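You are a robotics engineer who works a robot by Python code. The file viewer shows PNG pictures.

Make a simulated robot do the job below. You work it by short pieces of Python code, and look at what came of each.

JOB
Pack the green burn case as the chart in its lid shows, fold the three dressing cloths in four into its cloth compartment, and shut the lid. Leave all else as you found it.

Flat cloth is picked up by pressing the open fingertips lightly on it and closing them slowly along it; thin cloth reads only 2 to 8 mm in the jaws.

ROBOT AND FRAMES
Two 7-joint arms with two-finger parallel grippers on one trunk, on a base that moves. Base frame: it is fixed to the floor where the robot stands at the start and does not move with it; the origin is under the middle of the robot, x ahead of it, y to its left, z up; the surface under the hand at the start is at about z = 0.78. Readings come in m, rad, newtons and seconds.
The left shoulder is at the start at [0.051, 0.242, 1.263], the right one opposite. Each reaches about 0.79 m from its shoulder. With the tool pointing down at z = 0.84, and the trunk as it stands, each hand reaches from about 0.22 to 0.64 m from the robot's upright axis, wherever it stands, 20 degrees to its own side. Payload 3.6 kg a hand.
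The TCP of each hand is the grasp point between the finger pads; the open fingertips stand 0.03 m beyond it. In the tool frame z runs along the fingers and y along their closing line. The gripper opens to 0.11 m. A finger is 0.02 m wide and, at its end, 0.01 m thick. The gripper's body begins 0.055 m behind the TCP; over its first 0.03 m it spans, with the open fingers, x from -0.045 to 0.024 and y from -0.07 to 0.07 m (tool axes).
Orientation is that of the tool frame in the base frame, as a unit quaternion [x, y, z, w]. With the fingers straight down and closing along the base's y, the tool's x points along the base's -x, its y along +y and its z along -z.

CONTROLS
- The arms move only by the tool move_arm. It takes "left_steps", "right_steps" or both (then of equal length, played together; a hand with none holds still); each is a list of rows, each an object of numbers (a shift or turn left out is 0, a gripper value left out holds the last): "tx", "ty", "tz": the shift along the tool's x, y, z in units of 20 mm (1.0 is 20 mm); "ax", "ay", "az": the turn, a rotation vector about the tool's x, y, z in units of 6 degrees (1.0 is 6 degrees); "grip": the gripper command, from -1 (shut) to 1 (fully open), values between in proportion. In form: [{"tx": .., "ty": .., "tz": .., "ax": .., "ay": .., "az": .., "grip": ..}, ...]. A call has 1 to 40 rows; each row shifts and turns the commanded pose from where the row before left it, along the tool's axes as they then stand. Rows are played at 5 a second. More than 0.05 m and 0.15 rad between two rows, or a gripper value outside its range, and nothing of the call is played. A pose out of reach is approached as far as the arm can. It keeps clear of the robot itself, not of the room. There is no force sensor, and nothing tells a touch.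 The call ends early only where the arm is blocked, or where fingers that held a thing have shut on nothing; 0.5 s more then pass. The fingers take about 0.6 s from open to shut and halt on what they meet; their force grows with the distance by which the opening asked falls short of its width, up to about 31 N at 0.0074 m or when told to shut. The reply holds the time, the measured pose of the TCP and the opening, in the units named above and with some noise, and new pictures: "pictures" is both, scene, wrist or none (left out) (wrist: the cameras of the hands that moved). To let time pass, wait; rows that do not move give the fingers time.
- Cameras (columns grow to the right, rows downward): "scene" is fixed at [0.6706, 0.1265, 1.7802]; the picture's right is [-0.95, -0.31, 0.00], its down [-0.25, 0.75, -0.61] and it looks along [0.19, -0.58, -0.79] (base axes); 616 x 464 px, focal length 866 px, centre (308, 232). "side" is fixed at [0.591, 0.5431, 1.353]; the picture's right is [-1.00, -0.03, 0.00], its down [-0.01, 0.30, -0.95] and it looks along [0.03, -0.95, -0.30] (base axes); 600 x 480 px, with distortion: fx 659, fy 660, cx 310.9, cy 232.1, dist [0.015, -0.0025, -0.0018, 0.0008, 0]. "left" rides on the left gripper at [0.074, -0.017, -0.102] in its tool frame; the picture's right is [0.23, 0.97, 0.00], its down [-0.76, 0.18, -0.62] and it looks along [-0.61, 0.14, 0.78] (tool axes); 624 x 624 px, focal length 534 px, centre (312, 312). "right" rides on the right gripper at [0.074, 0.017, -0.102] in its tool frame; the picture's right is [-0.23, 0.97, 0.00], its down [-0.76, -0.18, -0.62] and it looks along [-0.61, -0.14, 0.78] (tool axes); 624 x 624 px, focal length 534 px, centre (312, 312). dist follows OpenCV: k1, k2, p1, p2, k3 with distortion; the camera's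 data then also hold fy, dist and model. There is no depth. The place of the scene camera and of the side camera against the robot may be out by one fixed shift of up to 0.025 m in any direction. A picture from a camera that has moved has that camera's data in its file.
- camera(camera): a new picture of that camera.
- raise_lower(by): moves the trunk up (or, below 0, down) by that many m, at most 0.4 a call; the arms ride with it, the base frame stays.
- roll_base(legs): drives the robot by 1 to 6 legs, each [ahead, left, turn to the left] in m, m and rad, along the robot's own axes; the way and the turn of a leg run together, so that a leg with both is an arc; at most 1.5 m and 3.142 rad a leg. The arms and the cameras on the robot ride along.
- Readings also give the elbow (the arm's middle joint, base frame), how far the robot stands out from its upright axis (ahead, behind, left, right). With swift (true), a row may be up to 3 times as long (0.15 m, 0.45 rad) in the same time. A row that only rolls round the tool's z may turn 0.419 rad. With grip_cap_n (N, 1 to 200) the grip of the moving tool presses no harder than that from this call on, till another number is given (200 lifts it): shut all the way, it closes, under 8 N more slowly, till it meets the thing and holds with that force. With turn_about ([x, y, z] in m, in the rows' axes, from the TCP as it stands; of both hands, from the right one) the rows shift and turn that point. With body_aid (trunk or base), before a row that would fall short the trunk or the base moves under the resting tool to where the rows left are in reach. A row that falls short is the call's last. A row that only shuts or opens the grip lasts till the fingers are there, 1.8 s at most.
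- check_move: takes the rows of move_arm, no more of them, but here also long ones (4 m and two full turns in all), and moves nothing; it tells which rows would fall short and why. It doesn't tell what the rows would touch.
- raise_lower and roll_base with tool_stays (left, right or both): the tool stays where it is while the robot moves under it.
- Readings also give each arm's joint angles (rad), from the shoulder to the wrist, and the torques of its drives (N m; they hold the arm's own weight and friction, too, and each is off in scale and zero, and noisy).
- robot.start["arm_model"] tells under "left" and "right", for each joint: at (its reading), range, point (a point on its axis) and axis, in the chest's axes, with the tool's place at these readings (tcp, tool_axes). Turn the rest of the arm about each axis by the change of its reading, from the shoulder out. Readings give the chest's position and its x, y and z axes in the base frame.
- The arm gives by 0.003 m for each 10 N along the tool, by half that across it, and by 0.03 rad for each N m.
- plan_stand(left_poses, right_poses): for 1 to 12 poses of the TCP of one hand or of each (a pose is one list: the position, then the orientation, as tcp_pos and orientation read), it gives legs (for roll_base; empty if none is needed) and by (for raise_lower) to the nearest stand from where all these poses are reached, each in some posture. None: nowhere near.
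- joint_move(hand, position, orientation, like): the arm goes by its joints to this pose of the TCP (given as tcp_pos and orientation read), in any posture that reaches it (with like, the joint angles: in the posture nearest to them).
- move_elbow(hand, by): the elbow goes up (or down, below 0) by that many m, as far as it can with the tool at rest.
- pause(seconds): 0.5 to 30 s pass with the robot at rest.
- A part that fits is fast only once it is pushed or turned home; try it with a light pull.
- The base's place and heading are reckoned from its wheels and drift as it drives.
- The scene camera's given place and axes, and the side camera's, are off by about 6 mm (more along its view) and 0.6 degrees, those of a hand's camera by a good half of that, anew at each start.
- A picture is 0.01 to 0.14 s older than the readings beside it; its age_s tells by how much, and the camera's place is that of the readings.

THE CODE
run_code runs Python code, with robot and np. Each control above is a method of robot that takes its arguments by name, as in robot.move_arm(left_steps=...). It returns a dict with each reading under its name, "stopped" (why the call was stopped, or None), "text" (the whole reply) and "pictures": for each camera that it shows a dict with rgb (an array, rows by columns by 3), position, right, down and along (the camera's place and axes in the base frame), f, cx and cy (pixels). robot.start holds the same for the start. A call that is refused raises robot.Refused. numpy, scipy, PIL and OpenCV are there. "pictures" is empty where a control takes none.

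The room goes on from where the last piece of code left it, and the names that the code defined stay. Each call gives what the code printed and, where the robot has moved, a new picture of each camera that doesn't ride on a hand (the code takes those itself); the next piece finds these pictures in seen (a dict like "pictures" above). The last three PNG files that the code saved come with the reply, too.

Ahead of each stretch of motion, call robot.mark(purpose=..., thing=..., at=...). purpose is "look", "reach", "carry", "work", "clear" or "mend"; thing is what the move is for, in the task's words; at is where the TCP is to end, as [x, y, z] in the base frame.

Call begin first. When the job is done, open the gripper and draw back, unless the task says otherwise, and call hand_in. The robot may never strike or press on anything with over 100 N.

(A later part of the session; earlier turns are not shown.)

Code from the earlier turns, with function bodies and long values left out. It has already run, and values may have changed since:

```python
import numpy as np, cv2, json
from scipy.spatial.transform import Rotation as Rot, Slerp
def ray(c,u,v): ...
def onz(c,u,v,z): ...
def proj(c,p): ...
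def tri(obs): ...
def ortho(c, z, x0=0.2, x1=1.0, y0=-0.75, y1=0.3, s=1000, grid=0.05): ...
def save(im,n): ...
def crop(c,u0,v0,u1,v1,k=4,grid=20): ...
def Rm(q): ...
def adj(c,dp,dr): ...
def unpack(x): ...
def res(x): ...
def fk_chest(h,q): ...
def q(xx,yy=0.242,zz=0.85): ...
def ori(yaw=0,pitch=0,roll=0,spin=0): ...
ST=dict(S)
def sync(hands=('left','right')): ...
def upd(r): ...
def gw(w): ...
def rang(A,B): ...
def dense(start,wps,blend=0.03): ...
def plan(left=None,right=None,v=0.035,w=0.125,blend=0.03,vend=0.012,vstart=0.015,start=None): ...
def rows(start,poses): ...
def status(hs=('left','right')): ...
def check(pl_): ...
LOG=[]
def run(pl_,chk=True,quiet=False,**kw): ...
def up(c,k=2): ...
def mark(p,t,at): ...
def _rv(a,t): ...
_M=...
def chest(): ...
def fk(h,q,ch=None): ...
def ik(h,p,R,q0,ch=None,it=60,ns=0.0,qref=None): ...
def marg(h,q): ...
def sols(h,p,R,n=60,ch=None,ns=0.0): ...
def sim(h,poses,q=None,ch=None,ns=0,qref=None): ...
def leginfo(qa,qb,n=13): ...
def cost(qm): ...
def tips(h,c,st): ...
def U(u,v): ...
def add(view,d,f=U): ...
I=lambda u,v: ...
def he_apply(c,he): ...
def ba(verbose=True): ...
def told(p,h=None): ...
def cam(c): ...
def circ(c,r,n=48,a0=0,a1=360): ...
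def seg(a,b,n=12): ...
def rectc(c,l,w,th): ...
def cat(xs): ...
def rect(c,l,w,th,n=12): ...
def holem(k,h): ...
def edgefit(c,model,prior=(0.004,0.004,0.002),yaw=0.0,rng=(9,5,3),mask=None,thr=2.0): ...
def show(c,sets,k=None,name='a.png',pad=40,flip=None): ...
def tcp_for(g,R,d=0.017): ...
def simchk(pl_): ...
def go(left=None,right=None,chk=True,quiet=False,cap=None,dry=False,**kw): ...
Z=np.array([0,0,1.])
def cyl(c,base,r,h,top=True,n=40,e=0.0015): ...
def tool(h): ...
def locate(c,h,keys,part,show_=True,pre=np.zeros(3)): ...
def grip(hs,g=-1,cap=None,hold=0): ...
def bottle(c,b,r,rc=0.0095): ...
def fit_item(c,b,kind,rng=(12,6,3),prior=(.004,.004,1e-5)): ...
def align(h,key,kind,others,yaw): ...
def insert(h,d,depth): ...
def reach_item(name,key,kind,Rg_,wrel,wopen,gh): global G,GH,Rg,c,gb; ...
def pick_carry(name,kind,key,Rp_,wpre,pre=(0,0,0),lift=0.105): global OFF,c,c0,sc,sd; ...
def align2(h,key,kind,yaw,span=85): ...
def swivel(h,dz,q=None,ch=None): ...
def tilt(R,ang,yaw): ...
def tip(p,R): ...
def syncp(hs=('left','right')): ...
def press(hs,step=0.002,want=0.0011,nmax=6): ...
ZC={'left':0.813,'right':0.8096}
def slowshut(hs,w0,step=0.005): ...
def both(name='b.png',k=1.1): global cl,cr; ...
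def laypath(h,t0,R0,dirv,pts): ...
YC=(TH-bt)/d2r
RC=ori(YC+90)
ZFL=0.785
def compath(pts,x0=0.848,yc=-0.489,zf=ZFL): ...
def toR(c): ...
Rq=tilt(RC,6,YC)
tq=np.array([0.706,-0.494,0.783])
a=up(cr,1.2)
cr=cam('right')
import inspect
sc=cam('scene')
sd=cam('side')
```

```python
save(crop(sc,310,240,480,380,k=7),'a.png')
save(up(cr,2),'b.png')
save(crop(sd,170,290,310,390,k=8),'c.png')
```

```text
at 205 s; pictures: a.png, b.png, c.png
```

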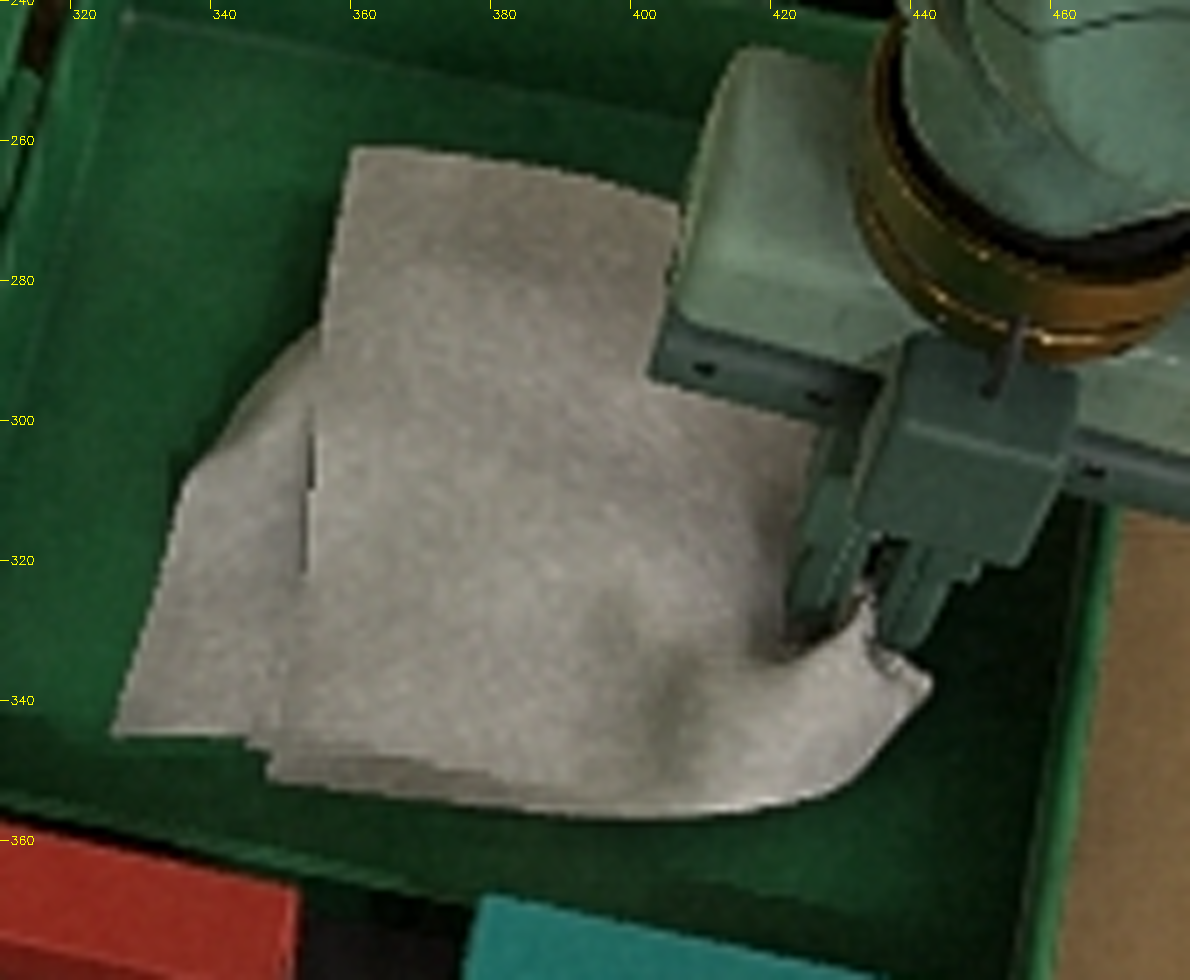

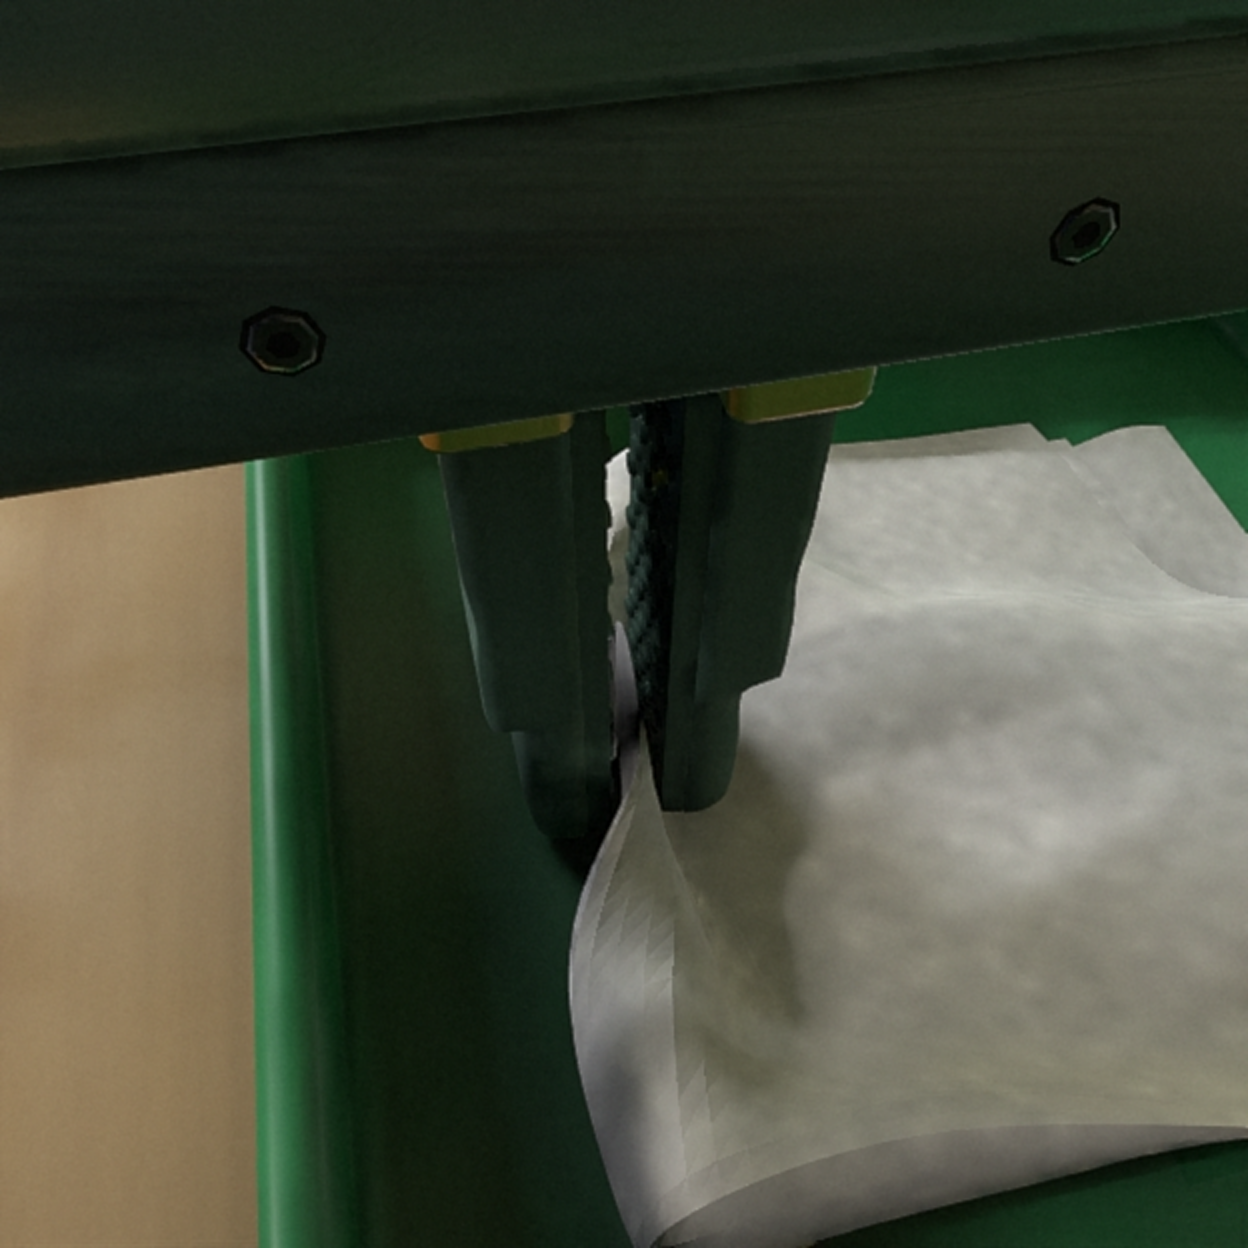

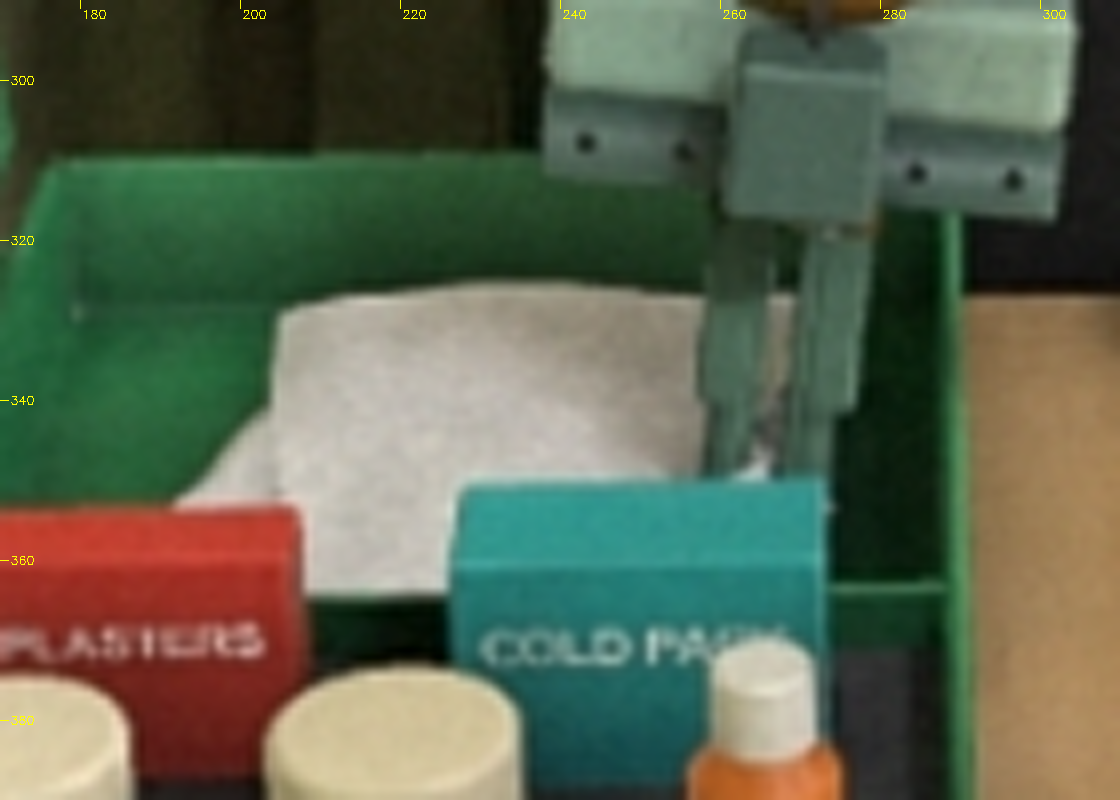

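```python
def tp(x,y,hh,ti=0,R0=None,h='right'):
    R=tilt(RC if R0 is None else R0,ti,YC);t=np.array([x,y,ZC[h]-0.03+hh]);return (tip(t,R),R)
print(ZC,ZFL)
W1=[tp(0.705,-0.492,0.08,3),tp(0.68,-0.485,0.16,0),tp(0.61,-0.475,0.165,0)]
W2=[tp(0.62,-0.478,0.125,0),tp(0.66,-0.484,0.10,0),tp(0.76,-0.489,0.065,8),tp(0.815,-0.489,0.012,25)]
for Wp in (W1,W1+W2):
    try: go(right=Wp,dry=True)
    except Exception as e: print('ERR',e)
pl_=plan(right=W1+W2)
for (p,R,g),(q,e,pts) in zip(pl_['right'],sim('right',pl_['right'])): print(p.round(3),round(e,4),pts[3].round(3),pts[5].round(3),q.round(2))
```

```text
{'left': 0.813, 'right': 0.8096} 0.785
 sim right n 8 err 0.0 elbow ymin -0.597 zmin 1.062 wrist ymin -0.495 margin [1.47 1.08 1.36 0.89 0.7  0.73 2.04] q [ 1.48  1.   -1.21  1.57  2.16 -2.12 -0.37]
ERR machine
 sim right n 16 err 0.0018 elbow ymin -0.593 zmin 1.062 wrist ymin -0.495 margin [1.47 0.72 1.36 0.16 0.72 0.73 1.42] q [ 1.38  0.32 -1.04  0.19  1.51 -1.05 -1.58]
ERR machine
[ 0.703 -0.494  0.829] 0.0 [ 0.401 -0.524  1.062] [ 0.685 -0.495  1.018] [ 1.28  0.67 -1.15  0.93  1.69 -1.62 -0.96]
[ 0.703 -0.493  0.856] 0.0 [ 0.403 -0.528  1.074] [ 0.689 -0.494  1.045] [ 1.32  0.69 -1.15  0.96  1.74 -1.72 -0.9 ]
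[ 0.701 -0.492  0.889] 0.0 [ 0.405 -0.532  1.088] [ 0.691 -0.492  1.079] [ 1.38  0.7  -1.15  1.    1.82 -1.84 -0.83]
[ 0.694 -0.489  0.921] 0.0 [ 0.403 -0.539  1.102] [ 0.688 -0.49   1.111] [ 1.43  0.73 -1.16  1.06  1.9  -1.95 -0.74]
[ 0.684 -0.486  0.952] 0.0 [ 0.4   -0.548  1.116] [ 0.682 -0.487  1.142] [ 1.48  0.77 -1.17  1.13  2.01 -2.07 -0.63]
[ 0.658 -0.482  0.971] 0.0 [ 0.384 -0.567  1.124] [ 0.658 -0.482  1.161] [ 1.5   0.85 -1.19  1.3   2.1  -2.13 -0.51]
[ 0.625 -0.477  0.973] 0.0 [ 0.361 -0.589  1.126] [ 0.625 -0.477  1.163] [ 1.48  0.95 -1.2   1.49  2.14 -2.13 -0.41]
[ 0.617 -0.477  0.947] 0.0 [ 0.353 -0.593  1.114] [ 0.618 -0.477  1.137] [ 1.41  0.97 -1.19  1.53  2.08 -2.05 -0.44]
[ 0.639 -0.481  0.923] 0.0 [ 0.366 -0.578  1.101] [ 0.639 -0.481  1.113] [ 1.37  0.9  -1.18  1.4   2.   -2.   -0.54]
[ 0.668 -0.484  0.907] 0.0 [ 0.386 -0.557  1.093] [ 0.666 -0.484  1.097] [ 1.36  0.81 -1.15  1.22  1.92 -1.96 -0.65]
[ 0.699 -0.486  0.895] 0.0 [ 0.402 -0.534  1.087] [ 0.688 -0.487  1.085] [ 1.36  0.71 -1.12  1.04  1.82 -1.87 -0.79]
[ 0.73  -0.488  0.884] 0.0001 [ 0.422 -0.506  1.086] [ 0.71  -0.489  1.073] [ 1.38  0.6  -1.1   0.82  1.72 -1.76 -0.95]
[ 0.758 -0.489  0.868] 0.0 [ 0.44  -0.471  1.088] [ 0.727 -0.491  1.056] [ 1.41  0.48 -1.08  0.55  1.62 -1.6  -1.15]
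[ 0.778 -0.49   0.848] 0.0002 [ 0.442 -0.461  1.08 ] [ 0.725 -0.493  1.031] [ 1.39  0.44 -1.07  0.48  1.55 -1.38 -1.28]
[ 0.794 -0.49   0.829] 0.0002 [ 0.447 -0.443  1.075] [ 0.723 -0.495  1.005] [ 1.37  0.38 -1.06  0.33  1.51 -1.17 -1.45]
[ 0.802 -0.49   0.819] 0.0018 [ 0.452 -0.425  1.075] [ 0.72  -0.495  0.991] [ 1.38  0.32 -1.04  0.19  1.51 -1.05 -1.58]
at 205 s; pictures: none, as the robot has not moved
```

```python
Wp=[tp(0.705,-0.492,0.08,3),tp(0.675,-0.48,0.165,0)]
mark('mend','white dressing cloth',Wp[-1][0])
go(right=Wp,v=0.028)
sc=cam('scene');sd=cam('side');both('b.png')
save(np.hstack([crop(sc,340,170,540,370,k=4),crop(sd,190,200,390,400,k=4)]),'a.png')
```

```text
sim right n 7 err 0.0 elbow ymin -0.553 zmin 1.062 wrist ymin -0.495 margin [1.44 1.08 1.37 0.89 0.78 0.73 2.05] q [ 1.52  0.79 -1.19  1.19  2.09 -2.14 -0.55]
right tcp [0.6748, -0.48, 0.9743] err [-0.2  0.  -0.3] rot 0.3 w 0.003 elbow [0.397, -0.5539, 1.1252] q [1.515, 0.794, -1.176, 1.206, 2.086, -2.145, -0.543]
t 206.7 chest [0.1442, -0.1084, 1.1696] [0.9864, -0.0017, -0.1641] base [0.0853, -0.108, -0.004] out [0.65, 0.33, 0.49, 0.52]
at 208 s; pictures: scene, side, b.png, a.png
```

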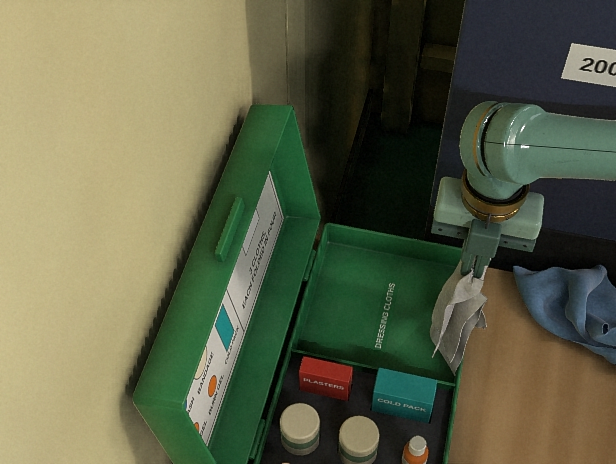

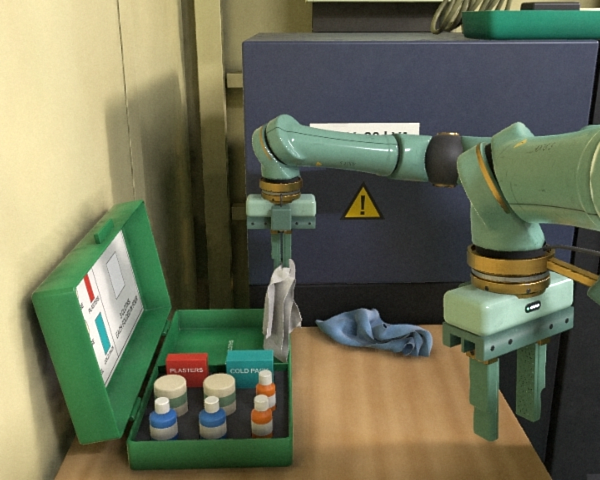

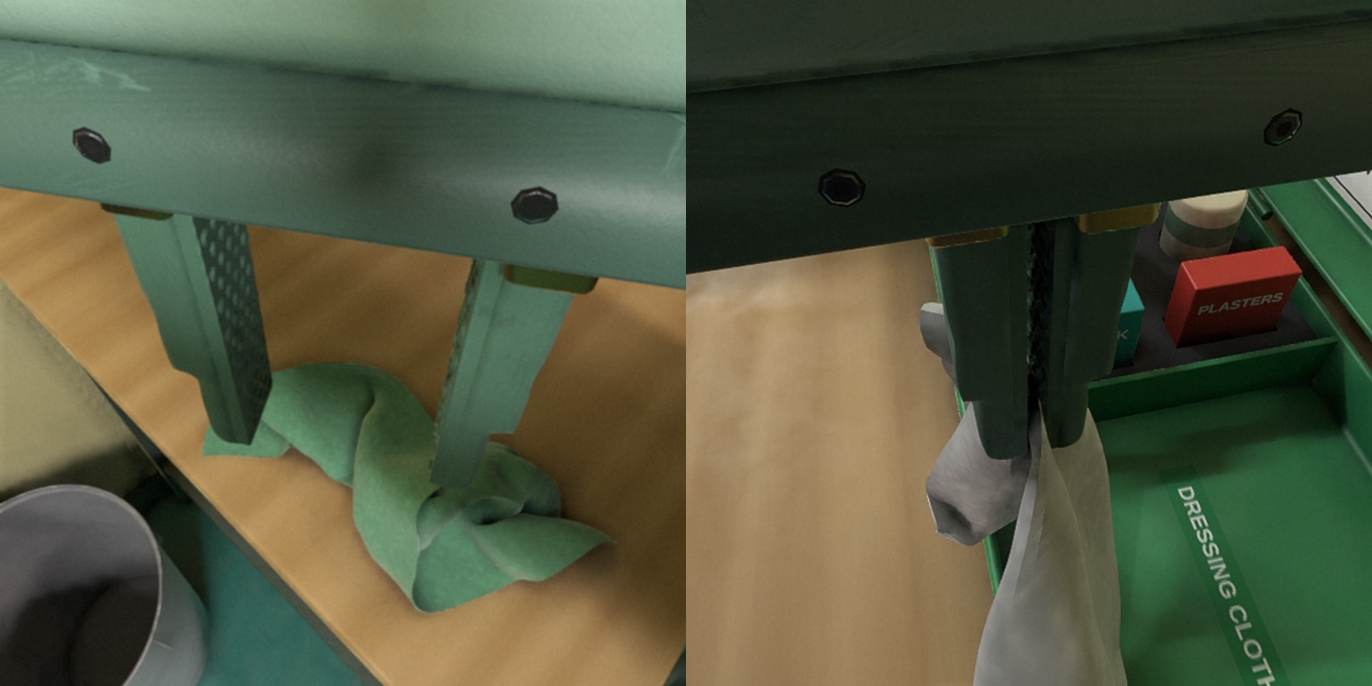

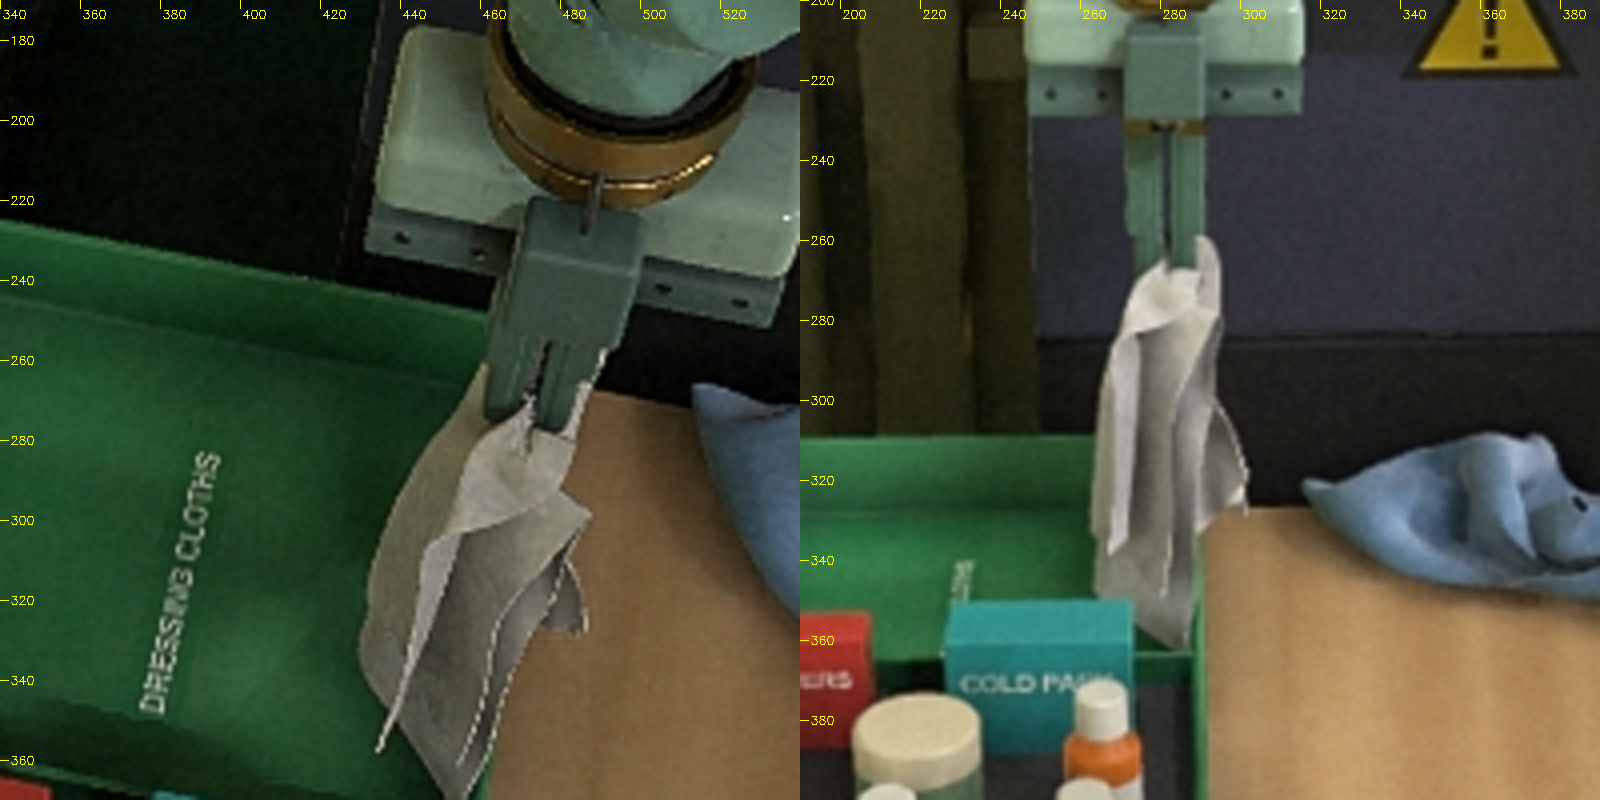

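```python
def S4(u,v): return (340+u/4,170+v/4)
def D4(u,v): return (190+(u-800)/4,200+v/4)
print('long corner',tri([(sc,*S4(458,802)),(sd,*D4(1187,648))]))
print('mid corner',tri([(sc,*S4(458,762)),(sd,*D4(1163,597))]))
print('front corner',tri([(sc,*S4(377,750)),(sd,*D4(1108,552))]))
print('curl',tri([(sc,*S4(585,632)),(sd,*D4(1248,513))]))
save(up(cr,2),'b.png')
W1=[tp(0.665,-0.478,0.20,0),tp(0.625,-0.472,0.19,0),tp(0.615,-0.474,0.135,0)]
W2=[tp(0.66,-0.482,0.10,0),tp(0.76,-0.489,0.065,8),tp(0.815,-0.489,0.012,25)]
for dz in (0,-0.03,-0.05,-0.07):
    q0=swivel('right',dz) if dz else None
    pl_=plan(right=W1+W2);o=sim('right',pl_['right'],q0)
    E=np.array([x[2][3] for x in o]);print(dz,max(x[1] for x in o).round(4),E.min(0).round(3),np.min([marg('right',x[0]) for x in o],0).round(2))
```

```text
long corner (array([ 0.6679, -0.4174,  0.8126]), [0.0004, 0.0004])
mid corner (array([ 0.6743, -0.4165,  0.8369]), [0.0029, 0.0029])
front corner (array([ 0.6966, -0.3953,  0.8675]), [0.0008, 0.0008])
curl (array([ 0.6437, -0.4662,  0.8512]), [0.0004, 0.0004])
0 0.0013 [ 0.357 -0.591  1.073] [1.39 0.72 1.36 0.16 0.66 0.64 1.42]
-0.03 0.0013 [ 0.358 -0.581  1.055] [1.54 0.71 1.61 0.16 0.67 0.44 1.42]
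-0.05 0.0013 [ 0.36  -0.571  1.032] [1.62 0.7  1.76 0.16 0.64 0.28 1.41]
-0.07 0.0013 [ 0.363 -0.56   1.004] [1.63 0.68 1.9  0.16 0.59 0.11 1.39]
at 208 s; pictures: b.png
```

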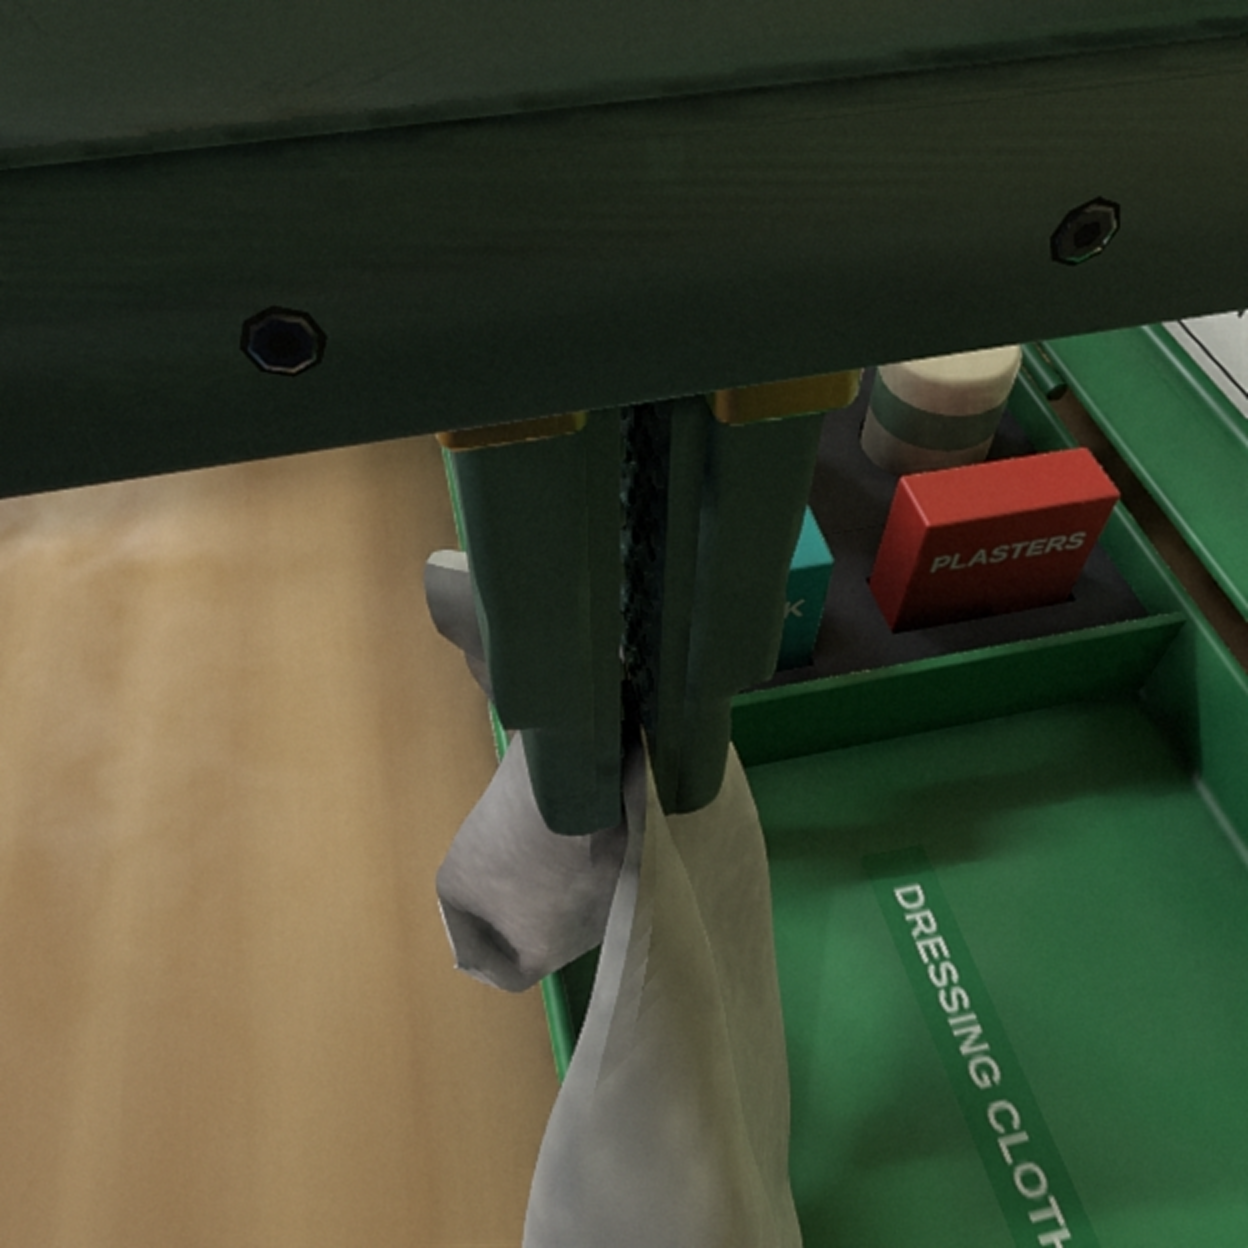

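```python
seenz={}
for L in LOG:
    z=round(L['chest position'][2],2)
    seenz[z]=(np.array(L['chest position'])-np.array([*L['robot x, y, heading'][:2],0]),np.array(L['chest axes'][0]))
for z in sorted(seenz): print(z,seenz[z][0].round(3),seenz[z][1].round(3))
print(_M['right']['rg'],_M['left']['rg'])
```

```text
1.04 [ 0.109 -0.001  1.044] [ 0.953 -0.002 -0.303]
1.05 [ 0.109 -0.001  1.045] [ 0.953 -0.002 -0.302]
1.17 [ 0.059 -0.     1.17 ] [ 0.986 -0.002 -0.164]
1.26 [0.032 0.002 1.265] [ 0.996  0.    -0.087]
1.3 [ 0.022 -0.     1.304] [ 0.998 -0.002 -0.063]
1.31 [ 0.022 -0.001  1.305] [ 0.998 -0.002 -0.063]
[[-1.1519  2.9671]
 [-0.4014  2.5656]
 [-2.5656  2.5656]
 [ 0.0349  2.5133]
 [-2.8623  2.8623]
 [-2.8623  2.8623]
 [-3.002   3.002 ]] [[-1.1519  2.9671]
 [-0.4014  2.5656]
 [-2.5656  2.5656]
 [ 0.0349  2.5133]
 [-2.8623  2.8623]
 [-2.8623  2.8623]
 [-3.002   3.002 ]]
at 208 s; pictures: none, as the robot has not moved
```

```python
_cz=np.array([1.045,1.17,1.265,1.305]);_cx=np.array([0.109,0.059,0.032,0.022]);_cp=np.arcsin([0.302,0.164,0.087,0.063])
def chz(z):
    b=ST['robot x, y, heading'];x=np.polyval(np.polyfit(_cz,_cx,2),z);a=np.polyval(np.polyfit(_cz,_cp,2),z)
    Rb=Rot.from_euler('z',b[2]).as_matrix()
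    return Rb@np.array([x,0,z])+[b[0],b[1],0],Rb@Rot.from_euler('y',a).as_matrix()
def trunkq(h,z,q=None,hold=None):
    q=np.array(ST[h+'_joint angles'] if q is None else q,float);p,R,_,_=fk(h,q)
    for zz in np.linspace(ST['chest position'][2],z,10): q,e,_=ik(h,p,R,q,chz(zz))
    return q
def evalp(h,wps,z=None,dz=0,q=None,start=None):
    ch=chz(z) if z else None
    q=q if q is not None else (trunkq(h,z) if z else np.array(ST[h+'_joint angles']))
    if dz: q=swivel(h,dz,q,ch)
    pl_=plan(**{h:wps},start=start);o=sim(h,pl_[h],q,ch)
    E=np.array([x[2][3] for x in o]);return max(x[1] for x in o).round(4),E.min(0).round(3),np.min([marg(h,x[0]) for x in o],0).round(2),o[-1][0]
W1=[tp(0.665,-0.476,0.20,0),tp(0.63,-0.47,0.19,0),tp(0.622,-0.474,0.135,0)]
for z in (1.17,1.13,1.10,1.07,1.045):
  for dz in (0,-0.05,-0.09):
    for xe,ti in ((0.835,10),(0.835,20),(0.835,30)):
        W2=[tp(0.665,-0.486,0.10,0),tp(0.77,-0.494,0.065,ti/3),tp(xe,-0.494,0.012,ti)]
        r=evalp('right',W1+W2,z,dz)
        if r[0]<0.002: print(z,dz,xe,ti,*r[:3]);break
```

```text
1.13 0 0.835 30 0.0001 [ 0.369 -0.595  1.023] [1.26 0.93 1.32 0.62 0.52 0.54 1.69]
1.13 -0.05 0.835 30 0.0001 [ 0.376 -0.579  0.996] [1.47 0.81 1.68 0.62 0.45 0.18 1.62]
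1.13 -0.09 0.835 30 0.0001 [ 0.378 -0.574  0.975] [1.51 0.76 1.76 0.62 0.39 0.04 1.58]
1.1 0 0.835 20 0.0002 [ 0.375 -0.601  1.028] [1.14 0.83 1.29 0.4  0.41 0.46 1.68]
1.1 -0.05 0.835 20 0.0002 [ 0.385 -0.585  0.966] [1.35 0.72 1.64 0.4  0.27 0.05 1.63]
1.1 -0.09 0.835 20 0.0002 [ 0.386 -0.585  0.964] [1.35 0.72 1.65 0.4  0.27 0.04 1.62]
1.07 0 0.835 20 0.0001 [ 0.381 -0.606  0.995] [1.   0.95 1.24 0.68 0.29 0.38 1.87]
1.07 -0.05 0.835 20 0.0001 [ 0.393 -0.594  0.947] [1.19 0.75 1.53 0.68 0.14 0.03 1.78]
1.07 -0.09 0.835 20 0.0001 [ 0.393 -0.594  0.947] [1.19 0.75 1.53 0.68 0.14 0.03 1.78]
1.045 0 0.835 10 0.001 [ 0.387 -0.61   1.004] [0.88 0.72 1.19 0.16 0.18 0.32 1.7 ]
1.045 -0.05 0.835 10 0.001 [ 0.398 -0.602  0.952] [1.03 0.68 1.42 0.16 0.05 0.04 1.69]
1.045 -0.09 0.835 10 0.001 [ 0.398 -0.602  0.952] [1.03 0.68 1.42 0.16 0.05 0.04 1.69]
at 208 s; pictures: none, as the robot has not moved
```

```python
W1=[tp(0.665,-0.476,0.195,0),tp(0.628,-0.472,0.185,0),tp(0.622,-0.476,0.13,0),tp(0.665,-0.488,0.10,0),tp(0.74,-0.494,0.075,2)]
mark('mend','white dressing cloth',W1[-1][0])
upd(robot.move_elbow(hand='right',by=-0.05));status(['right'])
go(right=W1,v=0.025)
sc=cam('scene');sd=cam('side');cr=cam('right');save(up(cr,1.6),'b.png')
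save(np.hstack([crop(sc,340,190,540,390,k=4),crop(sd,170,230,370,430,k=4)]),'a.png')
```

```text
right tcp [0.6748, -0.4802, 0.974] err [-0.2 -0.2 -0.6] rot 0.3 w 0.003 elbow [0.401, -0.5349, 1.083] q [1.312, 0.695, -0.768, 1.204, 2.004, -2.445, -0.414]
t 208.8 chest [0.1437, -0.1084, 1.1705] [0.9866, -0.0018, -0.1631] base [0.0853, -0.108, -0.004] out [0.65, 0.33, 0.49, 0.5]
 sim right n 11 err 0.0002 elbow ymin -0.571 zmin 1.045 wrist ymin -0.495 margin [1.59 0.8  1.73 0.47 0.66 0.34 1.91] q [ 1.38  0.4  -0.67  0.51  1.38 -1.91 -1.09]
right tcp [0.7389, -0.4939, 0.8838] err [-0.1  0.2 -0.8] rot 0.3 w 0.003 elbow [0.4438, -0.459, 1.0842] q [1.374, 0.414, -0.695, 0.529, 1.414, -1.911, -1.084]
t 211.8 chest [0.1439, -0.1085, 1.17] [0.9865, -0.0017, -0.1636] base [0.0853, -0.108, -0.004] out [0.71, 0.33, 0.49, 0.49]
at 212 s; pictures: scene, side, b.png, a.png
```

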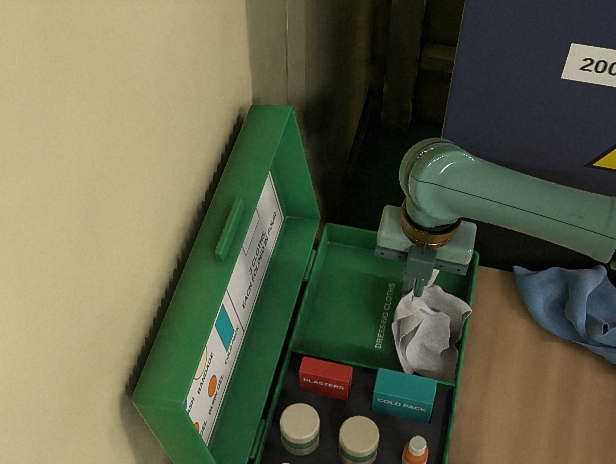

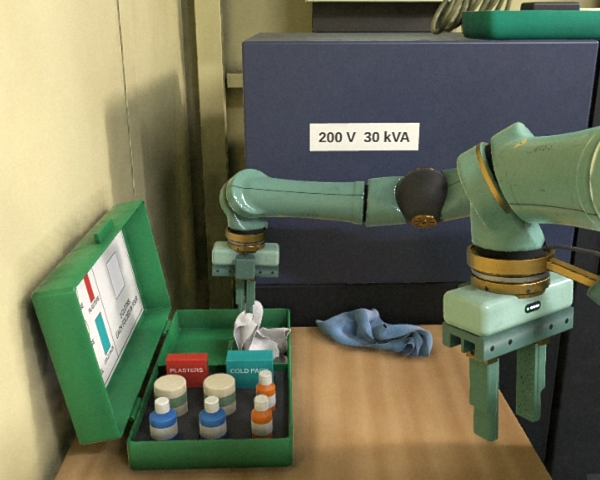

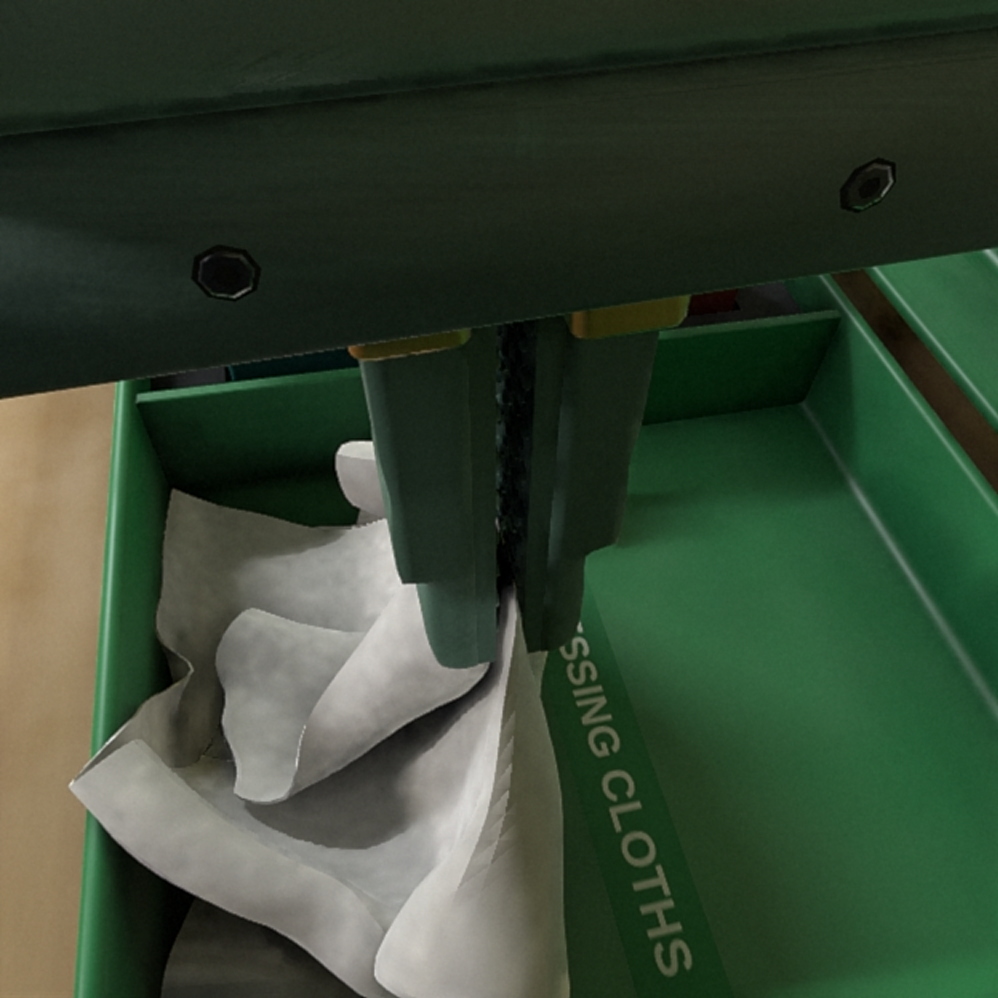

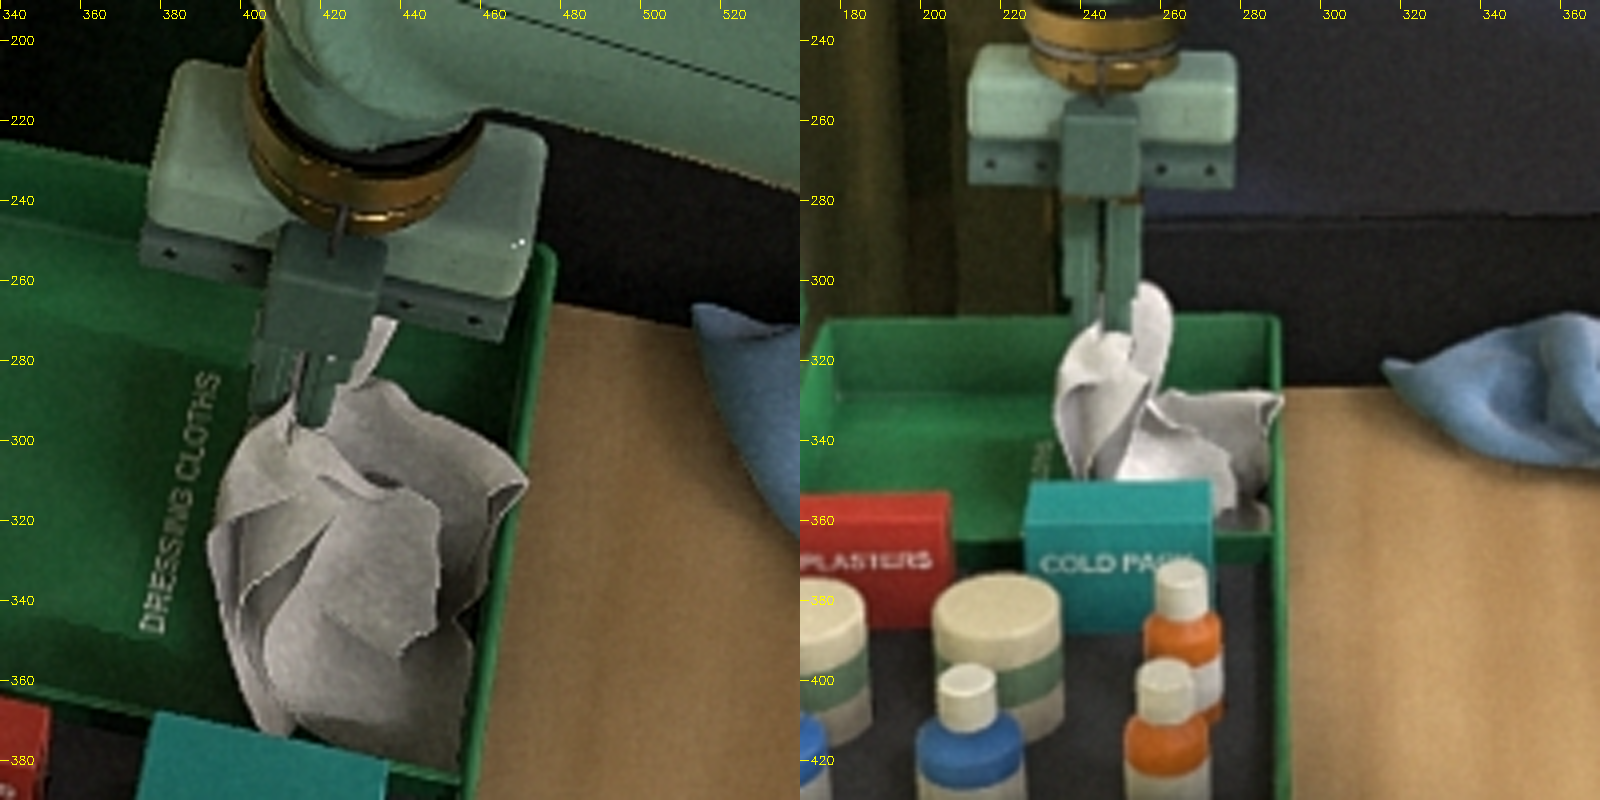

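```python
W1=[tp(0.715,-0.485,0.15,0),tp(0.66,-0.44,0.20,0),tp(0.56,-0.36,0.20,0)]
go(right=W1,dry=True)
mark('mend','white dressing cloth',W1[-1][0]+0.135*Z)
go(right=W1,v=0.03)
r=upd(robot.raise_lower(by=0.135));print(r['stopped']);sync();status()
sc=cam('scene');sd=cam('side');cr=cam('right');save(up(cr,1.6),'b.png')
p=tool('right')[0]
a=show(sc,[np.array([p,p-0.2*Z])],k=5,name=None,pad=70);b=show(sd,[np.array([p,p-0.2*Z])],k=5,name=None,pad=50)
save(a,'a.png');save(b,'c.png')
```

```text
sim right n 10 err 0.0002 elbow ymin -0.564 zmin 1.077 wrist ymin -0.493 margin [1.61 0.84 1.59 0.58 0.43 0.2  2.01] q [ 1.36  0.83 -0.97  1.89  2.43 -2.53  0.32]
every row is in reach
 sim right n 11 err 0.0001 elbow ymin -0.565 zmin 1.079 wrist ymin -0.493 margin [1.6  0.84 1.58 0.58 0.44 0.21 2.01] q [ 1.37  0.83 -0.98  1.89  2.42 -2.52  0.32]
right tcp [0.5588, -0.3602, 1.0093] err [-1.2 -0.2 -0.3] rot 0.1 w 0.003 elbow [0.3778, -0.572, 1.1181] q [1.452, 0.867, -1.098, 1.897, 2.372, -2.381, 0.222]
t 214.4 chest [0.1437, -0.1084, 1.1701] [0.9866, -0.0018, -0.1634] base [0.0853, -0.108, -0.004] out [0.53, 0.33, 0.49, 0.54]
None
left tcp [0.4427, 0.0499, 1.1781] err [0. 0. 0.] rot 0.0 w 0.0441 elbow [0.358, 0.3041, 1.4288] q [2.18, 0.663, -1.967, 2.126, 2.457, -1.684, 0.876]
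right tcp [0.5602, -0.3596, 1.1431] err [0. 0. 0.] rot 0.0 w 0.003 elbow [0.3548, -0.5642, 1.3001] q [1.606, 0.845, -1.435, 1.737, 2.269, -2.07, -0.056]
t 216.8 chest [0.1085, -0.1081, 1.3037] [0.9979, -0.0018, -0.064] base [0.0854, -0.108, -0.004] out [0.53, 0.33, 0.48, 0.52]
at 218 s; pictures: scene, side, b.png, a.png, c.png
```

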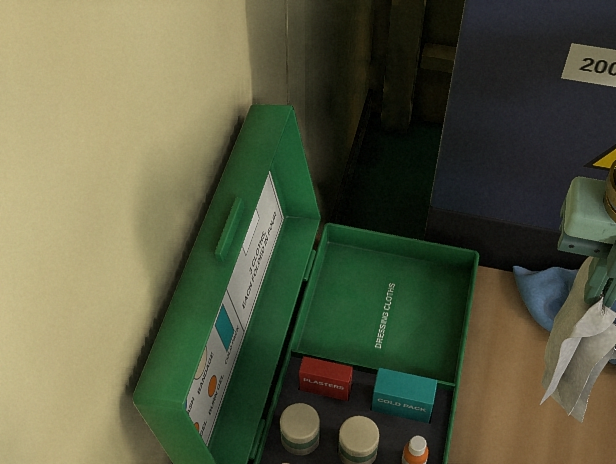

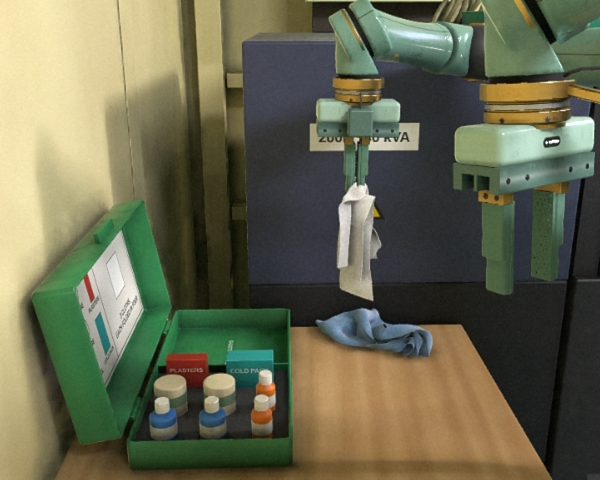

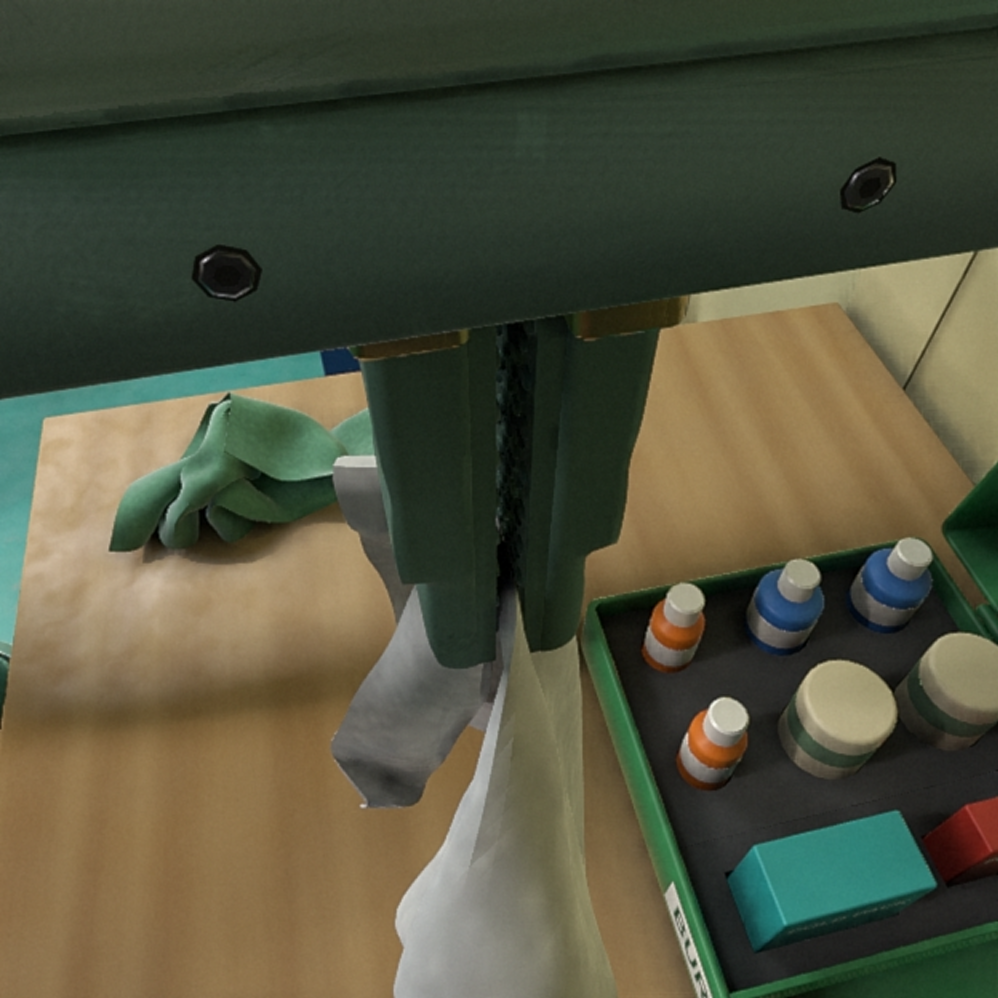

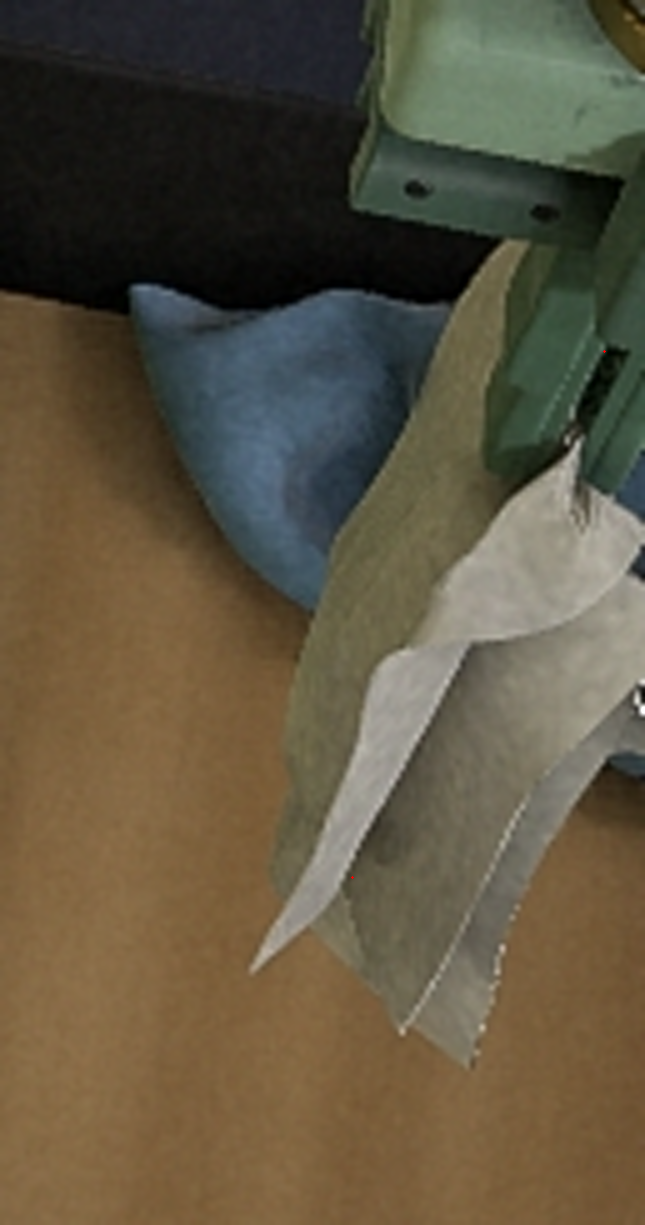

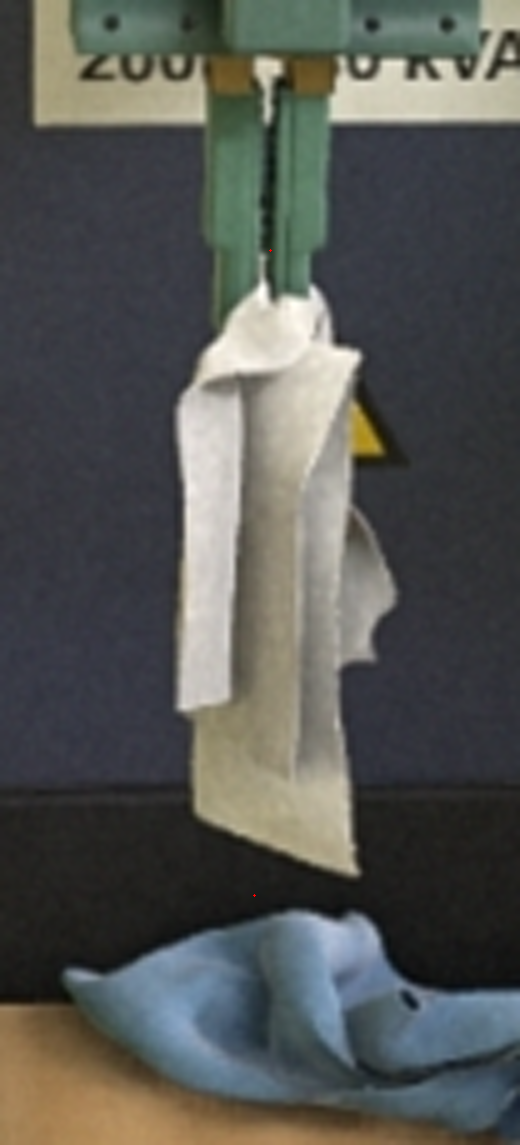

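```python
def showo(c,sets,pad):
    uv=np.vstack([proj(c,s) for s in sets]);return np.maximum(uv.min(0)-pad,0).astype(int)
oa=showo(sc,[np.array([p,p-0.2*Z])],70);ob=showo(sd,[np.array([p,p-0.2*Z])],50)
A=lambda u,v:(sc,oa[0]+u/5,oa[1]+v/5);B=lambda u,v:(sd,ob[0]+u/5,ob[1]+v/5)
print('front a',tri([A(252,972),B(230,703)]),'front b',tri([A(252,972),B(180,712)]))
print('mid',tri([A(402,1033),B(295,780)]));print('long',tri([A(472,1066),B(359,876)]))
print('long other end',tri([A(275,880),B(195,812)]))
RL=ori(-90)
for ti in (50,60,70,80):
    R=tilt(RL,ti,-90);t=np.array([0.555,-0.305,0.988])
    Wp=[(tip(t,R)-0.10*R[:,2],R),(tip(t,R),R)]
    print(ti,evalp('left',Wp))
```

```text
front a (array([ 0.5799, -0.2797,  1.0342]), [0.0085, 0.0085]) front b (array([ 0.5866, -0.2803,  1.0321]), [0.0016, 0.0016])
mid (array([ 0.5542, -0.2892,  1.009 ]), [0.0014, 0.0014])
long (array([ 0.5341, -0.3064,  0.973 ]), [0.0013, 0.0013])
long other end (array([ 0.5801, -0.3307,  0.982 ]), [0.0007, 0.0007])
50 (np.float64(0.0001), array([0.365, 0.112, 1.172]), array([0.83, 0.43, 0.63, 0.4 , 0.46, 1.22, 2.16]), array([ 1.1927,  0.0242, -1.4786,  1.16  ,  1.8631, -0.8247, -0.4763]))
60 (np.float64(0.0001), array([0.365, 0.124, 1.142]), array([0.84, 0.46, 0.63, 0.4 , 0.47, 1.23, 2.16]), array([ 1.0802,  0.0631, -1.3894,  1.1568,  1.9759, -0.7327, -0.7462]))
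70 (np.float64(0.0002), array([0.364, 0.125, 1.112]), array([0.84, 0.46, 0.64, 0.39, 0.48, 1.24, 1.94]), array([ 0.9527,  0.0615, -1.2616,  1.1044,  2.1609, -0.73  , -1.0655]))
80 (np.float64(0.0002), array([0.347, 0.112, 1.085]), array([0.85, 0.42, 0.64, 0.38, 0.47, 1.25, 1.64]), array([ 0.835 ,  0.0154, -1.1105,  0.9979,  2.3669, -0.8265, -1.3628]))
at 218 s; pictures: none, as the robot has not moved
```

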